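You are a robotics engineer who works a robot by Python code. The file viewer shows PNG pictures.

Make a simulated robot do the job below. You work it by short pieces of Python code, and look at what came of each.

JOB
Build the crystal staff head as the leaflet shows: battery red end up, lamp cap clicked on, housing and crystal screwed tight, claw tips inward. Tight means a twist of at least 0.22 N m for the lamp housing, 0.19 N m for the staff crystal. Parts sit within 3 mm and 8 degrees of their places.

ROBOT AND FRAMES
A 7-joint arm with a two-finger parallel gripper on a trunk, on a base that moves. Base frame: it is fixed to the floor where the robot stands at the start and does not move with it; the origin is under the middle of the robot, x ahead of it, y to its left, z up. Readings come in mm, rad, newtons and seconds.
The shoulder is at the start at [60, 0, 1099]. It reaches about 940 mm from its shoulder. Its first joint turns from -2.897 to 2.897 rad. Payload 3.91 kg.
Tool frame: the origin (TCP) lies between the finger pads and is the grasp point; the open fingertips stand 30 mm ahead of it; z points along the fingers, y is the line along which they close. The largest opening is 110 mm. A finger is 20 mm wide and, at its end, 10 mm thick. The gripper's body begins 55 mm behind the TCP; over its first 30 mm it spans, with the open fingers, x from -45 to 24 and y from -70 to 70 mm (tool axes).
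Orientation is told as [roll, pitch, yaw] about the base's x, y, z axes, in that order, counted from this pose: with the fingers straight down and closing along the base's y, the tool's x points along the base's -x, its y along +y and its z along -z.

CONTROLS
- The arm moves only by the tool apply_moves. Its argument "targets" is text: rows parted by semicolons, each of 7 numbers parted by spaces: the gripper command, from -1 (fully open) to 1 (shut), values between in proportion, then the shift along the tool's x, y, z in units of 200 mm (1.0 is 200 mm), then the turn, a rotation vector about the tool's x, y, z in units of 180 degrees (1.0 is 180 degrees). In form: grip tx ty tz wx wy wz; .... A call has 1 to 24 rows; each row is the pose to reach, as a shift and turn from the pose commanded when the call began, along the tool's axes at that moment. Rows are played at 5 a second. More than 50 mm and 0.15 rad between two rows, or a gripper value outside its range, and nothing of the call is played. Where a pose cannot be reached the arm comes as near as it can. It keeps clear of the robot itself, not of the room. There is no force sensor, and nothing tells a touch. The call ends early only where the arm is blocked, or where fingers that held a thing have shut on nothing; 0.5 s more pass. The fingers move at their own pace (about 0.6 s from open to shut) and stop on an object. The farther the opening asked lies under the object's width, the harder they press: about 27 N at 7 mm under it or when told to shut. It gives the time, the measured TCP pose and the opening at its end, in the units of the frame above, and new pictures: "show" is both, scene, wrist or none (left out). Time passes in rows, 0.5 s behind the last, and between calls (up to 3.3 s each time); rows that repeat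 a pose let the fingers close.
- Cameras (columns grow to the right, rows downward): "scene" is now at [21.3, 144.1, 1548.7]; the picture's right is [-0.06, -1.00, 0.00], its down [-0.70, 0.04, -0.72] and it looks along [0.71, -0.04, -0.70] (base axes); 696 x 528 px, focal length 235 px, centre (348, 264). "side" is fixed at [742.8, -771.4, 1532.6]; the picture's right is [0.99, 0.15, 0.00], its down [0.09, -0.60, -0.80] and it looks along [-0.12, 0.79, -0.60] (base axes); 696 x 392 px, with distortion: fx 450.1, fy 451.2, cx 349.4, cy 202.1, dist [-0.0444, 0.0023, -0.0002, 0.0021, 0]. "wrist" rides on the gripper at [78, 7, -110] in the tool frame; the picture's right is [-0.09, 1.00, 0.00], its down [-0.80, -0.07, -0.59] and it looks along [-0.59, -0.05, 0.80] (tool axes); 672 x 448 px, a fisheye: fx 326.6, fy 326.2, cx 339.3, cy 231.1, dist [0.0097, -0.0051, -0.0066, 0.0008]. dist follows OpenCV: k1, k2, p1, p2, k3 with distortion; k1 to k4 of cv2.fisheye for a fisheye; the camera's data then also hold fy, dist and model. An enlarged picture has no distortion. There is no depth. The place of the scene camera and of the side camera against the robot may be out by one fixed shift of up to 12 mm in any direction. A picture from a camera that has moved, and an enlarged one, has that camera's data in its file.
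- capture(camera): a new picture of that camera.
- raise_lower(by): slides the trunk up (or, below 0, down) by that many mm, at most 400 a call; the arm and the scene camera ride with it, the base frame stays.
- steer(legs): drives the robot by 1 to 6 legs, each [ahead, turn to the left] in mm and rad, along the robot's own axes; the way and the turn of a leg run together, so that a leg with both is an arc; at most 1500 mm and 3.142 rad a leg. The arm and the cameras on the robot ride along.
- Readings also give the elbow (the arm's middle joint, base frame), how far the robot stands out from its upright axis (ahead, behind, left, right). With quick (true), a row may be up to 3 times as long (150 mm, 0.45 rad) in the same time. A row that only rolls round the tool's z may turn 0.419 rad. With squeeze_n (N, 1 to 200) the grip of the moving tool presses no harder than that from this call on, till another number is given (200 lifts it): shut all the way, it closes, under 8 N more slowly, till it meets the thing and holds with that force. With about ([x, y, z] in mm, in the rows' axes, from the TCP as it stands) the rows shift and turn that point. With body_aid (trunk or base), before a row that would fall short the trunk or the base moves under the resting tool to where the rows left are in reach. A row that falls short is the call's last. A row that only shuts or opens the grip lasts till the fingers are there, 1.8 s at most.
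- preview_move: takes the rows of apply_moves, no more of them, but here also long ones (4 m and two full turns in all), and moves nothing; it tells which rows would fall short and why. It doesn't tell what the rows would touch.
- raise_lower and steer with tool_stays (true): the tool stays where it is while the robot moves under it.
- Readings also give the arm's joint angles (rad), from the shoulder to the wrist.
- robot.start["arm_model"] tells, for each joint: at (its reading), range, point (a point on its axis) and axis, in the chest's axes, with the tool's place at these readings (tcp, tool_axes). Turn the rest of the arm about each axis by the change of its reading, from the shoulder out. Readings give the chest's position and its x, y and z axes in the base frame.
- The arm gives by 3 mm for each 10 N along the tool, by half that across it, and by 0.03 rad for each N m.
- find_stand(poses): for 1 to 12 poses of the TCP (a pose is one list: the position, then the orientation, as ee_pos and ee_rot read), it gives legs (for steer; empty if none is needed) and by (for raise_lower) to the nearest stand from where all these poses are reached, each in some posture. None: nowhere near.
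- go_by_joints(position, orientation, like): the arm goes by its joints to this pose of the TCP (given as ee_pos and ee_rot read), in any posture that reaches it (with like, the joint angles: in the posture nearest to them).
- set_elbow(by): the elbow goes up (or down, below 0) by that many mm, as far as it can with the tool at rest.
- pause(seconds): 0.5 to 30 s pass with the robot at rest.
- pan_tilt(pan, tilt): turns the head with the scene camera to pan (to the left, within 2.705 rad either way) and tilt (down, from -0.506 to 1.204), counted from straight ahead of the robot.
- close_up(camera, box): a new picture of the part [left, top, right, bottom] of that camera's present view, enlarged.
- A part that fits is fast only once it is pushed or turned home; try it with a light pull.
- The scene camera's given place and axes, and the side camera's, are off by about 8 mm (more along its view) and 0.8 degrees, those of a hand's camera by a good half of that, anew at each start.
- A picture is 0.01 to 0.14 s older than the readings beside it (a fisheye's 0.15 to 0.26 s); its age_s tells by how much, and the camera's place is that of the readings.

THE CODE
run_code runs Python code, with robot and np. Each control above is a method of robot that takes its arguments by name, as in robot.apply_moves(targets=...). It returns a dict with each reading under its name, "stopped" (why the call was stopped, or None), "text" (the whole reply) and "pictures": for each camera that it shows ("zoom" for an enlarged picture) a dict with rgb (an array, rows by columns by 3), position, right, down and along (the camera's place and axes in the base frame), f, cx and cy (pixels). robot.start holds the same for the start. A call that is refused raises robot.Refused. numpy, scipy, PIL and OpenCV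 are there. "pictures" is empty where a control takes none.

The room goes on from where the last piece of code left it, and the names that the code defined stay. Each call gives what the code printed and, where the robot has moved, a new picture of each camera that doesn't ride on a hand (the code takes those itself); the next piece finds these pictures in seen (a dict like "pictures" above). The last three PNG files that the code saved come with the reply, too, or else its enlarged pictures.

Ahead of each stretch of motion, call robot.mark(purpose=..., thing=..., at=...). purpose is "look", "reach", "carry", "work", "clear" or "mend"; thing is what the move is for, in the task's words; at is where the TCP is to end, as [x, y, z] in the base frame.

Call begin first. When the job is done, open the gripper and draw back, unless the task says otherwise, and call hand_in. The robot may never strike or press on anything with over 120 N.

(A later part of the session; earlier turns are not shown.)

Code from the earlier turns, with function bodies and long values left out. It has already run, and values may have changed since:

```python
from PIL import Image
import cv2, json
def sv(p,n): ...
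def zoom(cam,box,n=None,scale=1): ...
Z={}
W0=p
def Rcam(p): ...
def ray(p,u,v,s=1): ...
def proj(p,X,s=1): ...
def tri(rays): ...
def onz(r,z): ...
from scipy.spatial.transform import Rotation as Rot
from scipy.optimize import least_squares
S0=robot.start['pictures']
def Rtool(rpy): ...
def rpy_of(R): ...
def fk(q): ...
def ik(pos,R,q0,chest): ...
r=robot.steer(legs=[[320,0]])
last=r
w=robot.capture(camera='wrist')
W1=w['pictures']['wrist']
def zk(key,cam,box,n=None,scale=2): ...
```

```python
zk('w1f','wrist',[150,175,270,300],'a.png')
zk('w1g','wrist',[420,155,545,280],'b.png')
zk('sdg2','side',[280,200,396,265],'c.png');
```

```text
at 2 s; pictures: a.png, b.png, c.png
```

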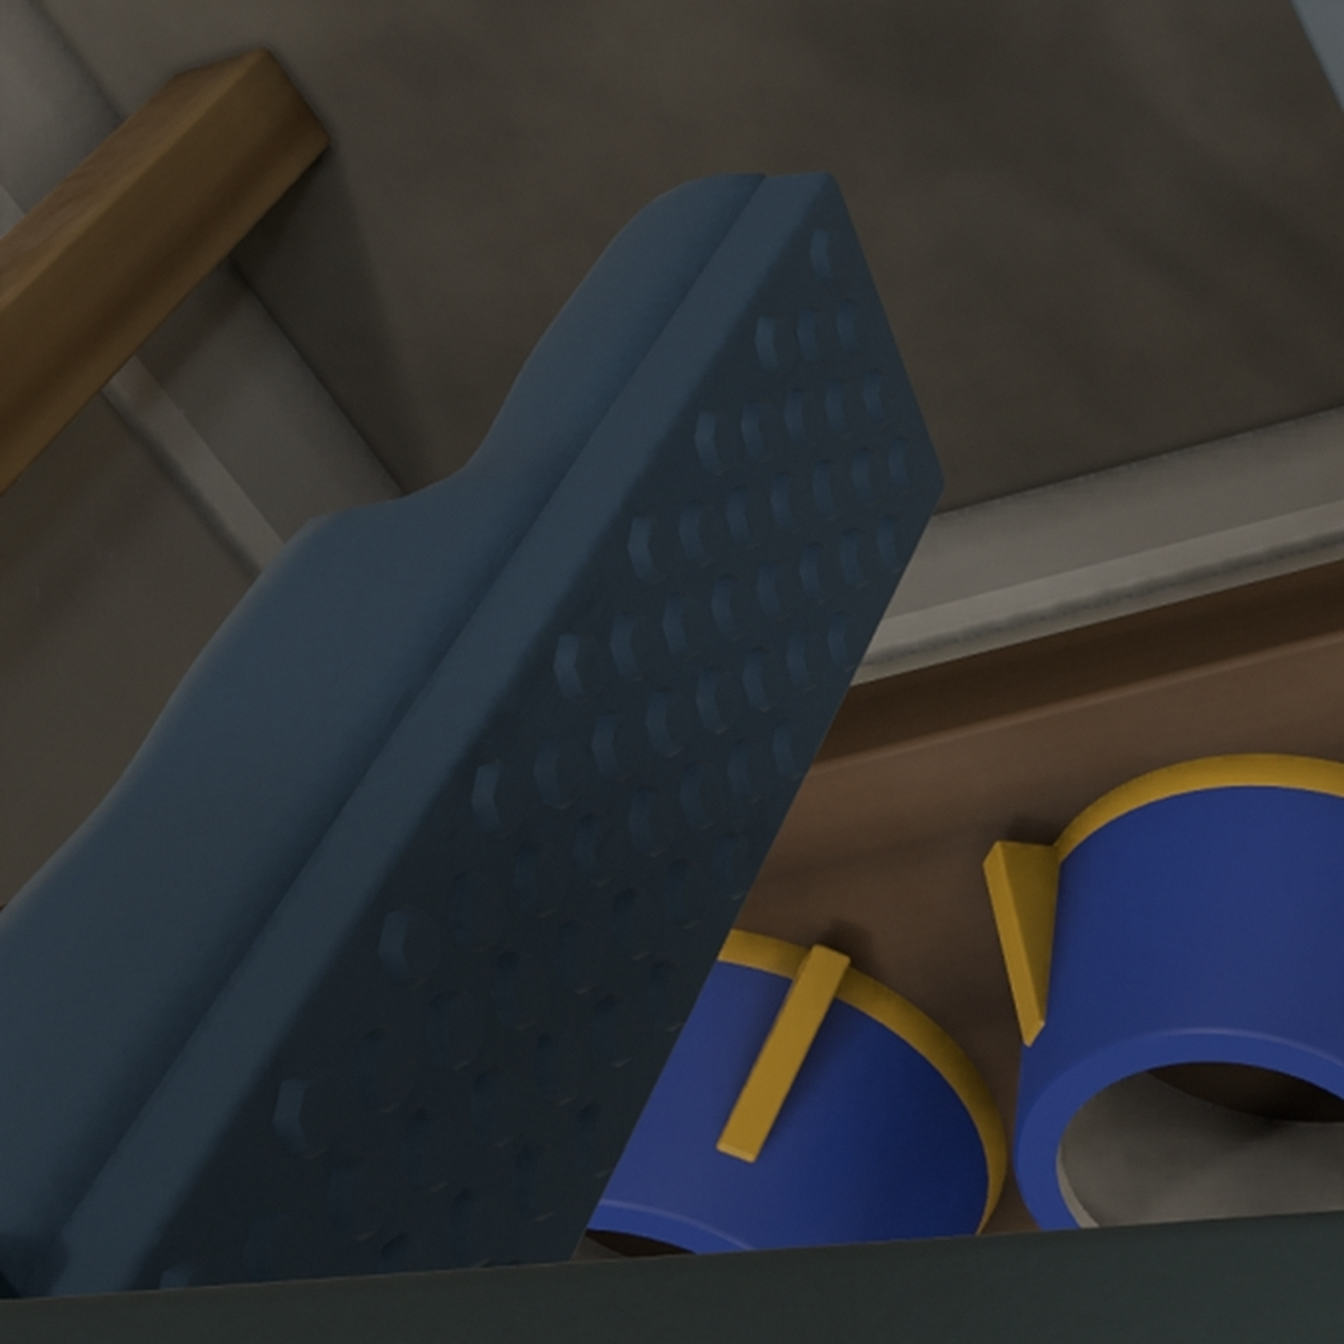

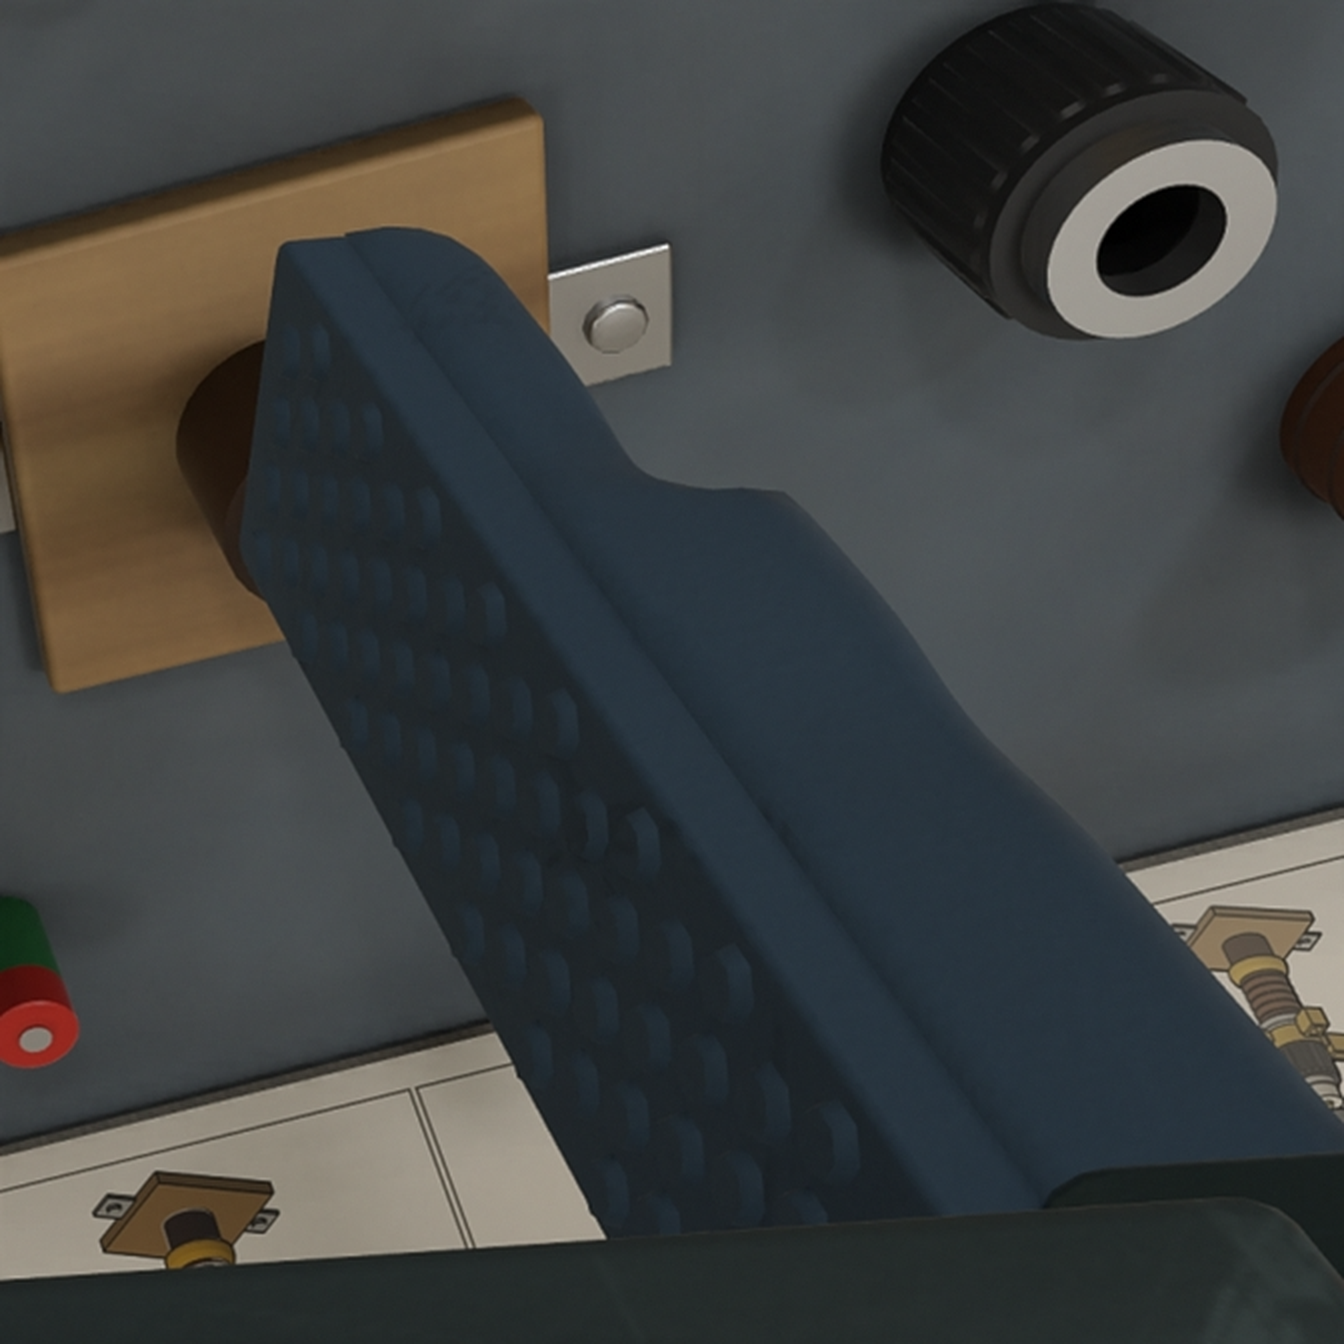

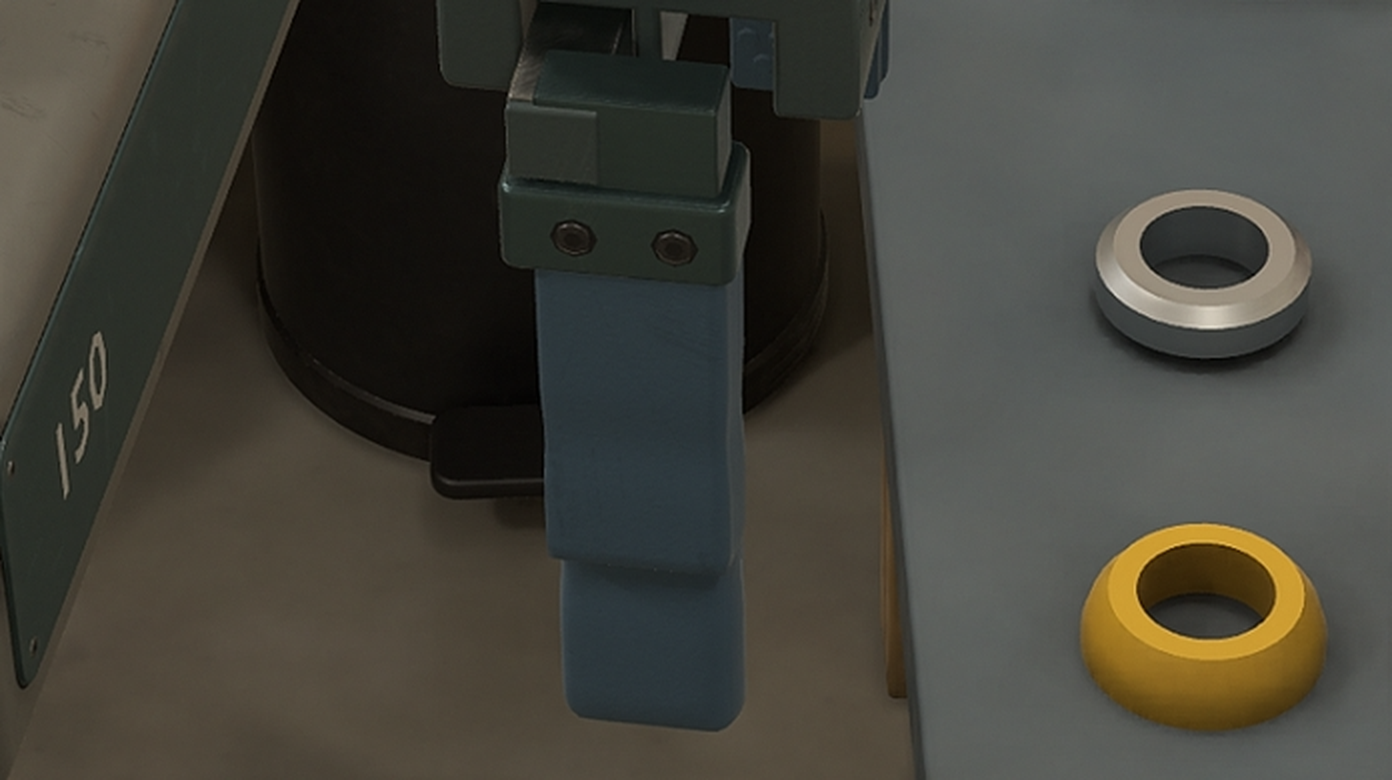

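```python
R_nom=(Rtool([0,0,0]).T@Rcam(W1)); R_nom=Rot.from_matrix([R_nom,Rtool([0,0,0]).T@Rcam(W0)]).mean().as_matrix(); t_nom=np.array([78,7.2,-110.2])
for k in Z:
    if 'ee' not in Z[k]: Z[k]['ee']=(np.array(robot.start['ee_pos'],float),np.array(robot.start['ee_rot'],float))
OBS={}
def ob(view,s=1.5,**kw):
    for n,uv in kw.items(): OBS[(view,n)]=(np.array(uv,float),s)
ob('sc1',silver=(143,745),gold=(432,713),sleeve=(143,401),housing=(370,508),stud=(702,197),cap=(838,668),scrR=(788,479),scrL=(512,528),crys=(921,173),t1=(1268,194),t2=(1212,132),t3=(1158,72),t4=(1108,15))
ob('sd1',silver=(244,248),gold=(246,592),sleeve=(962,197),housing=(658,460),stud=(940,468))
ob('sd2',cap=(252,494),scrR=(904,635),scrL=(777,147),tabR1=(845,693),tabR2=(982,688),tabL1=(707,125))
ob('sd3',crys=(785,230),t1=(237,453),t2=(530,440),t3=(821,427),t4=(1111,413),batt=(823,136))
ob('sd5',cross=(685,283),sA=(621,217),sB=(807,259),sD=(559,307))
ob('sc2',cross=(435,548),sA=(331,587),sB=(405,487),sC=(538,512),sD=(465,610))
ob('sc3',silver=(197,866),gold=(569,814),sleeve=(190,351),housing=(483,517),stud=(919,161),cap=(1086,738),scrR=(997,418),scrL=(655,498),crys=(1165,37),batt=(884,110),tabR1=(1040,448),tabR2=(1006,390),tabL1=(638,541),tabL2=(611,479))
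ob('sc4',t1=(924,444),t2=(839,339),t3=(759,240),t4=(684,148))
ob('sc5',cross=(383,593),sA=(245,659),sB=(355,495),sC=(519,530),sD=(415,698))
ob('w1a',silver=(914,396),gold=(322,507),sleeve=(695,1170),housing=(371,939))
ob('w1b',cap=(405,366),scrR=(302,1057),scrL=(1043,868),tabR1=(229,1002),tabR2=(252,1121),tabL1=(1099,779),tabL2=(1101,908))
ob('w1c',crys=(863,1032),batt=(1192,880),t1=(232,879),t2=(322,1072))
ob('w1f',2.5,T_mp=(833,172),T_mm=(946,484)); ob('w1g',2.5,T_pp=(280,241),T_pm=(238,548))
ob('sdg',2.5,T_pp=(866,353),T_pm=(940,360)); ob('sdg',T_s1=(461,406),T_s2=(512,410))
ob('sdg2',T_s1=(573,237),T_s2=(674,247)); ob('sc4',T_s3=(1144,401),T_s4=(1114,354))
TP={'T_mp':[10,-55,30],'T_mm':[-10,-55,30],'T_pp':[10,55,30],'T_pm':[-10,55,30]}
PAR={'side':np.zeros(6),'scene':np.zeros(6),'wrist':np.zeros(6),'screw':np.array([5.5,75,-42.]),'fw':np.array([10.,55.,30.])}
def rv(v): 
    return cv2.Rodrigues(np.asarray(v,float))[0]
def eepose(p,PAR_=None):
    P=PAR_ or PAR; d=P.get(('ee',p['t']),np.zeros(6))
    if '_Re' not in p: p['_Re']=Rtool(p['ee'][1])
    return p['ee'][0]+d[:3], rv(d[3:]/1000)@p['_Re']
def campose(p,PAR_=None):
    P=PAR_ or PAR; c=P[p['cam']]
    if p['cam']=='wrist':
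        e,Re=eepose(p,P); return e+Re@(t_nom+c[:3]), Re@R_nom@rv(c[3:]/1000)
    if '_Rc' not in p: p['_Rc']=Rcam(p)
    o=np.array(p['position'])+c[:3]; R=p['_Rc']@rv(c[3:]/1000)
    if p['cam']=='scene':
        d=P.get(('sc',p['t']),np.zeros(6)); o=o+d[:3]; R=rv(d[3:]/1000)@R
    return o,R
def pj(p,X,cp=None):
    if isinstance(p,str): p=Z[p]
    o,R=cp or campose(p); c=(np.asarray(X,float)-o)@R
    return (c[...,:2]/c[...,2:]*p['f']+[p['cx'],p['cy']])*2-0.5
def ry(p,u,v):
    if isinstance(p,str): p=Z[p]
    o,R=campose(p); d=R@np.array([((u+.5)/2-p['cx'])/p['f'],((v+.5)/2-p['cy'])/p['f'],1]); return o,d/np.linalg.norm(d)
def toolpt(n,P):
    if n in TP: return np.sign(TP[n])*P['fw']
    if n in ('T_s1','T_s2','T_s3','T_s4'): return P['screw']*{'T_s1':[1,-1,1],'T_s2':[-1,-1,1],'T_s3':[1,1,1],'T_s4':[-1,1,1]}[n]
    return P[n]
EXTRA=[]
def BA(verbose=True,free=None):
    for (v,n) in OBS:
        p=Z[v]
        if p['cam']=='wrist' or n.startswith('T_'): PAR.setdefault(('ee',p['t']),np.zeros(6))
        if p['cam']=='scene': PAR.setdefault(('sc',p['t']),np.zeros(6))
    for n in set(n for v,n in OBS):
        if not n.startswith('T_') and n not in PAR:
            PAR[n]=tri([ry(v,*OBS[(v,m)][0]) for v,m in OBS if m==n])[0]
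    keys=list(PAR) if free is None else free; sz=np.cumsum([0]+[len(PAR[k]) for k in keys])
    views={}
    for (v,n),(uv,s) in OBS.items(): views.setdefault(v,[]).append((n,uv,s))
    def unpack(x): P=dict(PAR); P.update({k:x[sz[i]:sz[i+1]] for i,k in enumerate(keys)}); return P
    def vres(P,v):
        p=Z[v]; L=views[v]; cp=campose(p,P)
        if any(n.startswith('T_') for n,_,_ in L): e,Re=eepose(p,P)
        X=np.array([e+Re@toolpt(n,P) if n.startswith('T_') else P[n] for n,_,_ in L])
        return (pj(p,X,cp)-np.array([uv for _,uv,_ in L]))/np.array([[s] for _,_,s in L])
    def f(x):
        P=unpack(x); r=[vres(P,v).ravel() for v in views]
        r+=[P['side']/[12,12,12,12,12,12],P['scene']/[12,12,12,12,12,12],P['wrist']/[4,4,4,7,7,7],(P['fw']-[10,55,30])/[.5,.3,.4]]
        for k in P:
            if isinstance(k,tuple): r.append(P[k]/([.5,.5,.5,1,1,1] if k[0]=='ee' else [1.5,1.5,1.5,1.5,1.5,1.5]))
        for g in EXTRA: r.append(np.atleast_1d(g(P)))
        return np.concatenate(r)
    s=least_squares(f,np.concatenate([PAR[k] for k in keys]),loss='soft_l1',f_scale=2.0,x_scale='jac',max_nfev=30)
    PAR.update(unpack(s.x)); C=np.linalg.pinv(s.jac.T@s.jac); sd=np.sqrt(np.diag(C))
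    for v in views:
        r=vres(PAR,v)
        for (n,_,sg),e in zip(views[v],r):
            if np.abs(e).max()>2.5: print('  res',v,n,e*sg)
    print('cost',s.cost,len(s.fun),len(s.x))
    if verbose:
        for i,k in enumerate(keys):
            if verbose is True or k in verbose: print(k,PAR[k],'+-',sd[sz[i]:sz[i+1]])
EXTRA.append(lambda P: np.array([P['scrR'][2]-P['scrL'][2],P['tabR1'][2]-P['tabL1'][2],P['t1'][2]-P['t4'][2]])/0.3)
EXTRA.append(lambda P: ((P['scrR']+P['scrL'])/2-P['stud'])[:2]/0.2)
BA()
```

```text
cost 14.833691687117646 228 117
side [-5.09  5.94  4.34 -6.18  8.37  5.87] +- [1.26 1.71 1.98 2.06 1.88 1.55]
scene [-12.56  -7.02  -0.8  -10.6   -5.67  -6.94] +- [2.05 2.56 2.21 2.11 2.21 1.8 ]
wrist [-1.42  0.98  4.85  0.28  6.4   6.25] +- [0.54 0.52 0.78 2.33 2.8  1.14]
screw [  5.5   72.69 -49.41] +- [0.09 0.75 0.85]
fw [ 9.58 55.35 29.96] +- [0.09 0.28 0.4 ]
('sc', 0.0) [-0.72 -0.09  0.13 -0.01  0.13  0.12] +- [1.32 1.26 1.23 1.17 1.28 1.17]
('sc', 2.4) [ 0.54 -0.01 -0.14  0.01  0.02  0.01] +- [1.3  1.25 1.22 1.17 1.28 1.17]
('ee', 2.4) [-0.15 -0.06  0.12  0.24  0.1  -0.  ] +- [0.49 0.47 0.46 0.97 0.98 0.96]
('ee', 0.0) [ 0.17  0.06 -0.13 -0.03  0.02  0.05] +- [0.49 0.47 0.46 0.98 1.   0.99]
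tabL1 [791.74 -35.59 799.97] +- [1.29 1.34 1.67]
t2 [ 855.89 -296.34  941.69] +- [1.14 0.84 1.24]
silver [690.52 105.65 811.15] +- [1.18 1.74 1.75]
cap [ 714.69 -147.95  812.17] +- [0.98 1.01 1.57]
gold [700.28   1.69 811.18] +- [1.08 1.4  1.67]
scrL [804.61 -42.57 802.89] +- [1.28 1.28 1.66]
sB [787.96 542.33 817.01] +- [2.13 3.3  2.52]
batt [ 930.92 -138.35  831.04] +- [1.6  1.18 1.64]
t4 [ 934.7  -280.43  941.83] +- [1.41 0.95 1.26]
stud [815.99 -98.66 948.6 ] +- [1.21 1.12 1.21]
sD [722.87 505.46 817.67] +- [1.89 3.17 2.44]
tabR1 [ 817.7  -166.28  800.02] +- [1.26 1.06 1.65]
sleeve [834.9   98.73 847.51] +- [1.52 1.67 1.68]
tabL2 [814.18 -30.8  799.86] +- [1.41 1.36 1.82]
sC [774.39 491.85 815.61] +- [2.52 3.24 3.15]
sA [736.92 555.87 818.14] +- [2.01 3.39 2.55]
t1 [ 816.57 -304.1   941.79] +- [1.01 0.79 1.22]
tabR2 [ 840.59 -161.69  799.61] +- [1.33 1.1  1.67]
t3 [ 895.33 -288.36  941.72] +- [1.27 0.91 1.29]
scrR [ 827.32 -154.8   802.88] +- [1.26 1.06 1.64]
housing [776.85  17.6  841.35] +- [1.27 1.42 1.6 ]
crys [ 907.18 -210.23  889.94] +- [1.41 0.99 1.42]
cross [755.67 524.19 817.06] +- [2.01 3.23 2.48]
at 2 s; pictures: none, as the robot has not moved
```

```python
from scipy.ndimage import map_coordinates, gaussian_filter1d
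def circ(c,r,a,R=None):
    d=np.c_[np.cos(a),np.sin(a),0*a]*r
    return np.asarray(c,float)+(d if R is None else d@R.T)
def edges(p,uv,nrm,w):
    im=p['rgb'].astype(float); t=np.arange(-w-3,w+3.01,0.5)
    P=(uv[:,None,:]+nrm[:,None,:]*t[None,:,None]+0.5)/2-0.5
    ok=(P[...,0].min(1)>0)&(P[...,0].max(1)<im.shape[1]-1)&(P[...,1].min(1)>0)&(P[...,1].max(1)<im.shape[0]-1)
    prof=np.stack([map_coordinates(im[...,c],[P[...,1],P[...,0]],order=1,mode='nearest') for c in range(3)],-1)
    g=np.linalg.norm(gaussian_filter1d(prof,2.0,axis=1,order=1),axis=-1)[:,6:-6]; tt=t[6:-6]
    i=np.clip(g.argmax(1),1,g.shape[1]-2); k=np.arange(len(i))
    a,b,c=g[k,i-1],g[k,i],g[k,i+1]; d=np.clip(0.5*(a-c)/np.minimum(a-2*b+c,-1e-6),-1,1)
    return uv+nrm*(tt[i]+0.5*d)[:,None],b*ok
def fitc(v,c,r,arcs=((0,360),),w=(8,4,3),fixr=False,R=None,thr=1.0,freez=False):
    p=Z[v] if isinstance(v,str) else v; c=np.array(c,float); cp=campose(p); Rr=np.eye(3) if R is None else R
    a=np.radians(np.concatenate([np.arange(x,y,3.) for x,y in arcs]))
    for ww in w:
        uv=pj(p,circ(c,r,a,R),cp); tg=pj(p,circ(c,r,a+1e-3,R),cp)-uv; tg/=np.linalg.norm(tg,axis=1)[:,None]; n=np.c_[tg[:,1],-tg[:,0]]
        E,g=edges(p,uv,n,ww); m=g>thr
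        def mk(x): return (c+Rr@([0,0,x[0]] if freez else [x[0],x[1],0])), r+(0 if fixr else x[2])
        s=least_squares(lambda x: np.r_[((pj(p,circ(*mk(x),a[m],R),cp)-E[m])*n[m]).sum(1),1e-3*x],np.zeros(3),loss='cauchy',f_scale=0.7)
        c,r=mk(s.x)
    return c,r,float(np.median(np.abs(s.fun))),int(m.sum())
def show(v,n,curves=(),pts=(),gain=1.0,crop=None):
    p=Z[v]; im=cv2.resize(p['rgb'],None,fx=2,fy=2,interpolation=cv2.INTER_CUBIC)
    if gain!=1: im=(255*(im/255.)**(1/gain)).astype(np.uint8)
    for C in curves: cv2.polylines(im,[np.round(pj(p,C)*16).astype(np.int32)],False,(0,255,0),1,cv2.LINE_AA,4)
    for X in pts: cv2.drawMarker(im,tuple(int(round(a)) for a in pj(p,X)),(255,0,255),cv2.MARKER_CROSS,12,1)
    Image.fromarray(im).save(n)
AA=np.radians(np.arange(0,361,4.))
RAD={'silver':13.3,'gold':13.3,'sleeve':13.3,'housing':16,'stud':5,'cap':15,'batt':2.7}
def auto(v,names,s=0.6):
    for n in names:
        c,r,e,k=fitc(v,PAR[n],RAD[n]); print(v,n,c-PAR[n],round(r,2),round(e,2),k)
        if e<0.6 and k>60: OBS[(v,n)]=(pj(v,c),s)
for (v,n) in list(OBS):
    if n in RAD: auto(v,[n])
BA(['side','scene','wrist','stud','gold','silver','sleeve','housing','cap','batt','tabL1'])
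```

```text
sc1 silver [ 0.21 -0.07  0.  ] 13.55 0.13 120
sc1 gold [0.14 0.23 0.  ] 13.55 0.14 120
sc1 sleeve [0.15 0.18 0.  ] 13.5 0.12 120
sc1 housing [0.04 0.22 0.  ] 16.14 0.14 120
sc1 stud [-0.31  0.17  0.  ] 5.67 0.66 120
sc1 cap [0.02 0.   0.  ] 14.64 0.17 120
sd1 silver [0.08 0.19 0.  ] 13.6 0.1 120
sd1 gold [0.01 0.2  0.  ] 13.58 0.13 120
sd1 sleeve [0.16 0.19 0.  ] 13.58 0.12 120
sd1 housing [0.02 0.16 0.  ] 16.1 0.15 120
sd1 stud [0.19 0.19 0.  ] 5.02 0.2 120
sd2 cap [-0.19  0.21  0.  ] 14.59 0.15 120
sd3 batt [0.13 0.13 0.  ] 3.06 0.11 120
sc3 silver [0.23 0.01 0.  ] 13.53 0.18 120
sc3 gold [0.16 0.17 0.  ] 13.54 0.24 120
sc3 sleeve [0.29 0.21 0.  ] 13.52 0.19 120
sc3 housing [0.19 0.2  0.  ] 16.13 0.17 120
sc3 stud [0.16 0.04 0.  ] 5.57 0.37 120
sc3 cap [ 0.07 -0.07  0.  ] 14.64 0.18 120
sc3 batt [ 0.45 -0.29  0.  ] 3.07 0.18 120
w1a silver [0.23 0.04 0.  ] 13.58 0.12 120
w1a gold [0.32 0.08 0.  ] 13.56 0.13 120
w1a sleeve [ 0.06 -0.05  0.  ] 13.55 0.14 120
w1a housing [ 0.22 -0.03  0.  ] 16.11 0.11 120
w1b cap [ 0.44 -0.1   0.  ] 14.57 0.14 120
w1c batt [-0.12 -0.04  0.  ] 3.05 0.09 120
cost 18.24946475518818 228 117
side [-5.56  6.77  5.09 -7.15  8.93  5.44] +- [1.16 1.59 1.72 1.62 1.66 1.42]
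scene [-12.29  -7.38  -1.36  -9.53  -4.96  -7.45] +- [1.8  2.33 2.01 1.93 2.03 1.69]
wrist [-0.4   1.59  3.8  -2.22  3.63  5.91] +- [0.49 0.4  0.76 1.96 2.18 1.09]
tabL1 [791.85 -36.4  801.24] +- [1.17 1.11 1.51]
silver [690.91 104.59 812.38] +- [1.06 1.43 1.55]
cap [ 714.88 -148.69  813.74] +- [0.88 0.83 1.4 ]
gold [700.64   0.96 812.39] +- [0.97 1.15 1.48]
batt [ 930.89 -139.2   832.7 ] +- [1.44 0.97 1.45]
stud [816.14 -99.31 949.83] +- [1.08 0.9  1.1 ]
sleeve [835.15  97.88 848.61] +- [1.38 1.38 1.48]
housing [777.09  16.84 842.51] +- [1.14 1.17 1.42]
at 2 s; pictures: none, as the robot has not moved
```

```python
def rz(v,u,w,c):
    "closest approach of ray to vertical axis at c: (radius, z)"
    o,d=ry(v,u,w); t=((np.array(c[:2])-o[:2])@d[:2])/(d[:2]@d[:2]); X=o+t*d; return np.array([np.linalg.norm(X[:2]-c[:2]),X[2]])
def zat(v,u,w,c,r,far=False):
    o,d=ry(v,u,w); q=o[:2]-np.array(c[:2]); a=d[:2]@d[:2]; b=q@d[:2]; D=b*b-a*(q@q-r*r); t=(-b+(1 if far else -1)*np.sqrt(max(D,0)))/a; return round((o+t*d)[2],2)
S=PAR['stud']
print('shaft',rz('sd1',820,720,S),rz('sd1',981,720,S),rz('sd2',800,140,S),rz('sd2',956,140,S))
print('collar',rz('sd2',750,300,S),rz('sd2',958,300,S))
print('stud',rz('sd1',898,505,S),rz('sd1',972,510,S))
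print('collar top',zat('sd2',862,302,S,13),zat('sd2',860,324,S,18),'plate',zat('sd2',850,439,S,18),'shaft top',zat('sd1',930,668,S,13),'stud base',zat('sd1',935,554,S,6))
for n,u,w,r in [('gold',246,593,13.55),('silver',246,256,13.55)]: print(n,'bottom',zat('sd1',u,w,PAR[n],r,True))
print('gold',rz('sd1',121,635,PAR['gold']),rz('sd1',368,635,PAR['gold']),fitc('sd1',PAR['gold'],19))
print('silver',rz('sd1',136,265,PAR['silver']),rz('sd1',352,265,PAR['silver']),fitc('sd1',PAR['silver'],19))
print('sleeve',fitc('sd1',PAR['sleeve'],19),zat('sd1',950,443,PAR['sleeve'],19))
print('housing',fitc('sd1',PAR['housing'],9),rz('sd1',535,570,PAR['housing']),rz('sd1',759,570,PAR['housing']),zat('sd1',650,698,PAR['housing'],21),zat('sd1',660,548,PAR['housing'],16))
print('cap',zat('sd2',250,615,PAR['cap'],14.6),rz('sd2',218,492,PAR['cap']),'batt',fitc('sd3',PAR['batt']-[0,0,1.5],8.3))
for z in [934,936]: print([onz(ry('sd1',u,w),z)-S for u,w in [(867,500),(887,573),(993,569)]])
```

```text
shaft [ 12.88 889.57] [ 13.28 896.36] [ 12.97 862.03] [ 12.98 869.03]
collar [ 17.42 820.42] [ 18.09 830.61]
stud [  5.69 940.34] [  6.07 942.07]
collar top 838.63 838.47 plate 808.89 shaft top 917.53 stud base 936.41
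gold bottom 798.87
silver bottom 798.66
gold [ 23.98 798.9 ] [ 24.12 803.41] (array([700.6 ,   0.92, 812.39]), np.float64(19.08828085057631), 0.17045622985109654, 120)
silver [ 22.44 806.22] [ 22.77 809.72] (array([690.96, 104.56, 812.38]), np.float64(19.05333320201065), 0.13573452914852413, 117)
sleeve (array([835.16,  97.86, 848.61]), np.float64(19.071320524148405), 0.11786519507347798, 120) 799.09
housing (array([777.06,  16.84, 842.51]), np.float64(9.138585887647691), 0.11989840419407033, 120) [ 21.14 810.06] [ 21.69 817.95] 799.35 834.22
cap 799.16 [  5.99 813.33] batt (array([ 930.89, -139.21,  831.2 ]), np.float64(8.415196739350101), 0.17489213286438332, 120)
[array([ -9.93,   8.18, -15.83]), array([ -6.75,  -8.99, -15.83]), array([ 10.31,  -5.55, -15.83])]
[array([-10.16,   5.95, -13.83]), array([ -6.99, -11.16, -13.83]), array([ 10.02,  -7.73, -13.83])]
at 2 s; pictures: none, as the robot has not moved
```

```python
from scipy.spatial.transform import Slerp
e,Re=eepose(Z['w1a']); CMD={'p':e.copy(),'R':Rtool([0,0,-0.0005]),'w':110.}
LOG=[]
def g_of(w): return float(np.clip(1-w/55.,-1,1))
def rows_of(poses):
    out=[]
    for p,R,w in poses:
        t=CMD['R'].T@(np.array(p)-CMD['p'])/200; r=Rot.from_matrix(CMD['R'].T@R).as_rotvec()/np.pi
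        out.append(' '.join('%.6f'%x for x in [g_of(w),*t,*r]))
    return '; '.join(out)
def play(poses,quiet=False,**kw):
    global last
    for i in range(0,len(poses),24):
        ch=poses[i:i+24]
        last=robot.apply_moves(targets=rows_of(ch),**kw)
        CMD.update(p=np.array(ch[-1][0],float),R=ch[-1][1],w=ch[-1][2])
        d=np.array(last['ee_pos'])-CMD['p']; dr=Rot.from_matrix(Rtool(last['ee_rot'])@CMD['R'].T).as_rotvec()*1000
        LOG.append((last['time_s'],CMD['p'].copy(),CMD['R'].copy(),last))
        print('t',last['time_s'],'ee',last['ee_pos'],last['ee_rot'],'err',d,dr,'w',last['gripper_width'],'q',last['joint angles'],'trunk',last['trunk travel left (down, up)'])
        if last['stopped']: print('STOPPED',last['stopped'],last['text']); raise RuntimeError('stopped')
    return last
def path(wps,v=42.,wmax=0.13,blend=40.,ease=2.0):
    "wps: (pos, R or yaw or None, width or None); rounded corners, eased ends"
    P=[CMD['p']];Rs=[CMD['R']];W=[CMD['w']]
    for wp in wps:
        p,R,w=(list(wp)+[None,None])[:3]
        P.append(np.array(p,float)); Rs.append(Rs[-1] if R is None else (Rtool([0,0,R]) if np.isscalar(R) else R)); W.append(W[-1] if w is None else w)
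    P=np.array(P); n=len(P)-1; L=np.maximum(np.linalg.norm(np.diff(P,axis=0),axis=1),1e-6)
    u=np.linspace(0,n,400*n+1); X=np.array([np.interp(u,range(n+1),P[:,k]) for k in range(3)]).T
    bl=np.broadcast_to(blend,(max(n-1,1),))
    for i in range(1,n):
        a=min(bl[i-1]/L[i-1],0.5 if i>1 else 0.9);b=min(bl[i-1]/L[i],0.5 if i<n-1 else 0.9); m=(u>i-a)&(u<i+b)
        if a+b==0: continue
        t=np.where(u[m]<i,(u[m]-i+a)/a/2,0.5+(u[m]-i)/b/2)[:,None]
        X[m]=(1-t)**2*(P[i]+(P[i-1]-P[i])*a)+2*t*(1-t)*P[i]+t**2*(P[i]+(P[i+1]-P[i])*b)
    sl=Slerp(range(n+1),Rot.from_matrix(Rs)); Q=sl(u)
    ds=np.maximum(np.linalg.norm(np.diff(X,axis=0),axis=1)/v,(Q[:-1].inv()*Q[1:]).magnitude()/wmax)+1e-9; s=np.r_[0,np.cumsum(ds)]
    N=1
    while True:
        k=np.arange(N)+0.5; vel=np.minimum(1,np.minimum(k+.3,N-k)/ease)
        if vel.sum()>=s[-1]: break
        N+=1
    uu=np.interp(np.cumsum(vel)/vel.sum()*s[-1],s,u); uu[-1]=n
    return [(np.array([np.interp(x,u,X[:,k]) for k in range(3)]),sl(x).as_matrix(),float(np.interp(x,range(n+1),W))) for x in uu]
def hold(poses,w,n=1):
    p,R,_=poses[-1] if poses else (CMD['p'],CMD['R'],0); return poses+[(p,R,w)]*n
def wide(n='a.png'):
    p=robot.capture(camera='wrist')['pictures']['wrist']; Image.fromarray(p['rgb']).resize((1344,896),Image.LANCZOS).save(n); return p
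G=PAR['gold'].copy()
ps=path([([G[0],G[1],990],0.0,72),([G[0],G[1],890],)],blend=90)
print(len(ps),robot.preview_move(targets=rows_of(ps))['text'])
robot.mark(purpose="reach",thing="gold ring",at=[G[0],G[1],830])
play(ps); W2=wide()
```

```text
11 every row is in reach
t 5.0 ee [699.2, -0.0, 889.6] [0.0, -0.002, -0.003] err [-1.44 -0.96 -0.4 ] [-0. -2. -3.] w 71.5 q [-0.269, 0.452, -0.293, 2.478, 0.515, 0.258, -0.496] trunk [-544.0, 66.0]
at 5 s; pictures: scene, side, a.png
```

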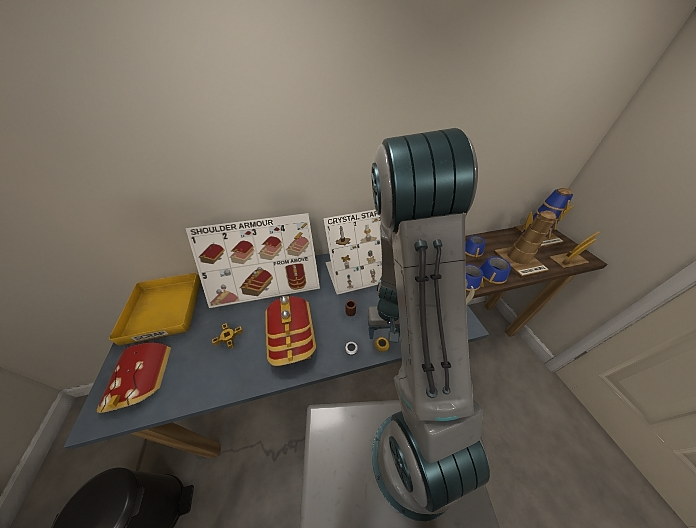

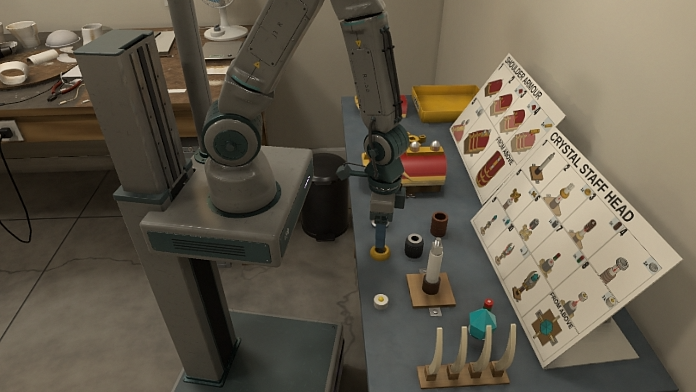

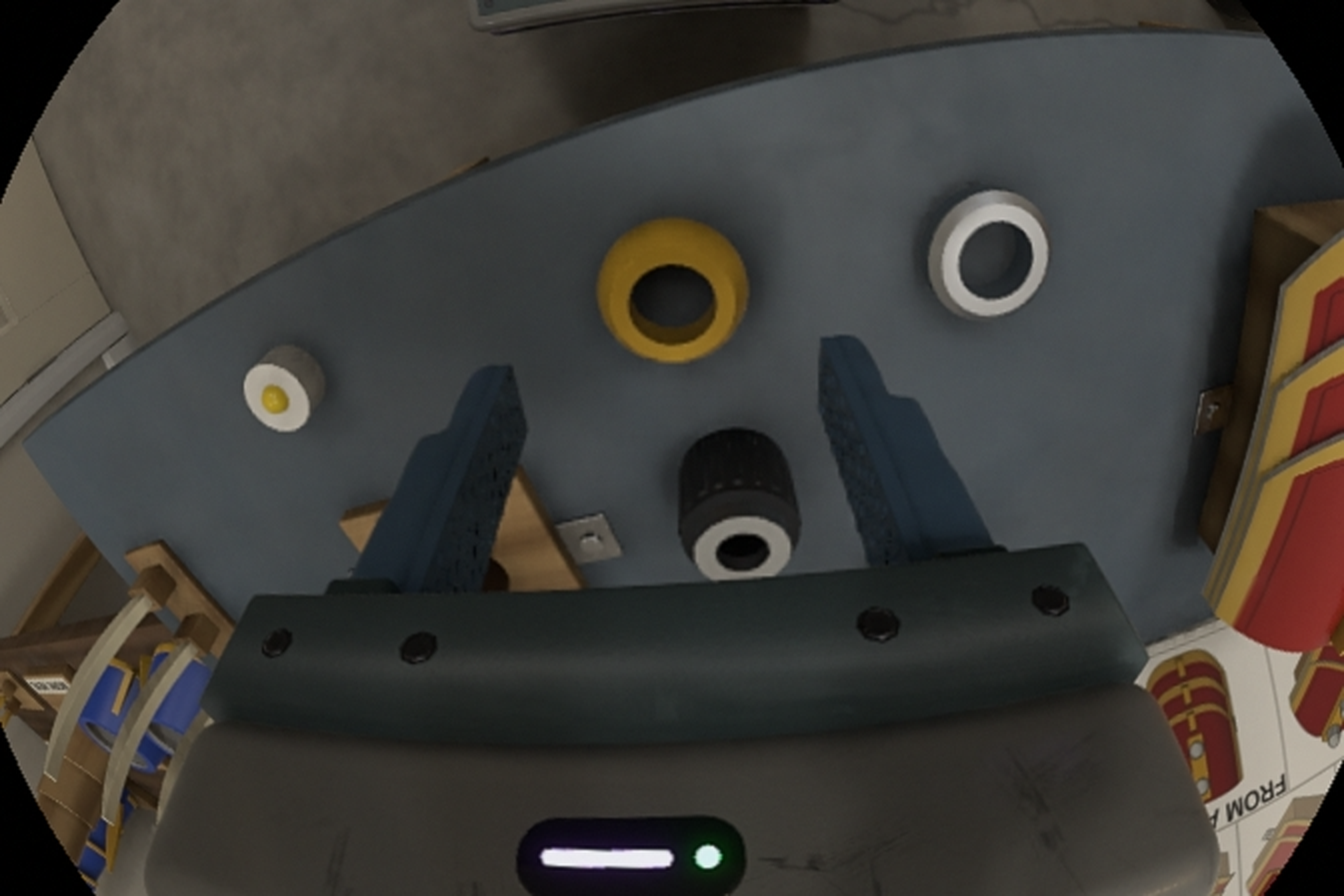

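```python
cnt=[0]
def full(cam):
    if cam=='wrist': p=dict(W1)
    elif cam=='side': p=dict(S0['side'])
    else: p=robot.capture(camera='scene')['pictures']['scene']
    p.update(cam=cam,ee=(np.array(last['ee_pos'],float),np.array(last['ee_rot'],float)),t=last['time_s'])
    o,R=campose(p); p.update(position=o,right=R[:,0],down=R[:,1],along=R[:,2]); return p
def look(cam,X,n=None,size=None,key=None):
    p=full(cam); u,v=proj(p,X)[0]; H,Wd=p['rgb'].shape[:2]
    w=size or (112 if cam=='wrist' else 116); h=w if cam=='wrist' else w*H/Wd
    l=np.clip(u-w/2,0,Wd-w); t=np.clip(v-h/2,0,H-h); cnt[0]+=1; key=key or '%s%d'%(cam[:2]+'_',cnt[0])
    zk(key,cam,[int(l),int(t),int(l+w),int(t+h)],n); return key
RAD.update(silver=13.56,gold=13.56,sleeve=13.56,housing=16.1,cap=14.6,batt=3.05)
for n in ['gold','silver','cap','housing']:
    k=look('wrist',PAR[n]); c,r,e,m=fitc(k,PAR[n],RAD[n],w=(25,12,5,3)); print(n,k,c-PAR[n],r,e,m); OBS[(k,n)]=(pj(k,c),0.6)
print(look('wrist',PAR['scrL'],'a.png'),look('side',CMD['p']+[0,-36,15],'b.png'),look('wrist',PAR['t1'],'c.png',size=60))
print(Z['wr_1']['position']-campose(Z['wr_1'])[0],Z['w1a']['position']-campose(Z['w1a'])[0])
```

```text
gold wr_1 [-1.76  0.17  0.  ] 13.495304362611662 0.19448739618185487 120
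silver wr_2 [-1.68 -0.3   0.  ] 13.531609873665852 0.18572508134459492 120
cap wr_3 [-1.82  1.63  0.  ] 14.44109916768815 0.19001467714145823 120
housing wr_4 [-2.28  0.1   0.  ] 15.966336809278841 0.23399569760872452 97
wr_5 si_6 wr_7
[ 0.69 -2.43  5.55] [ 0.39 -0.77  3.25]
at 5 s; pictures: a.png, b.png, c.png
```

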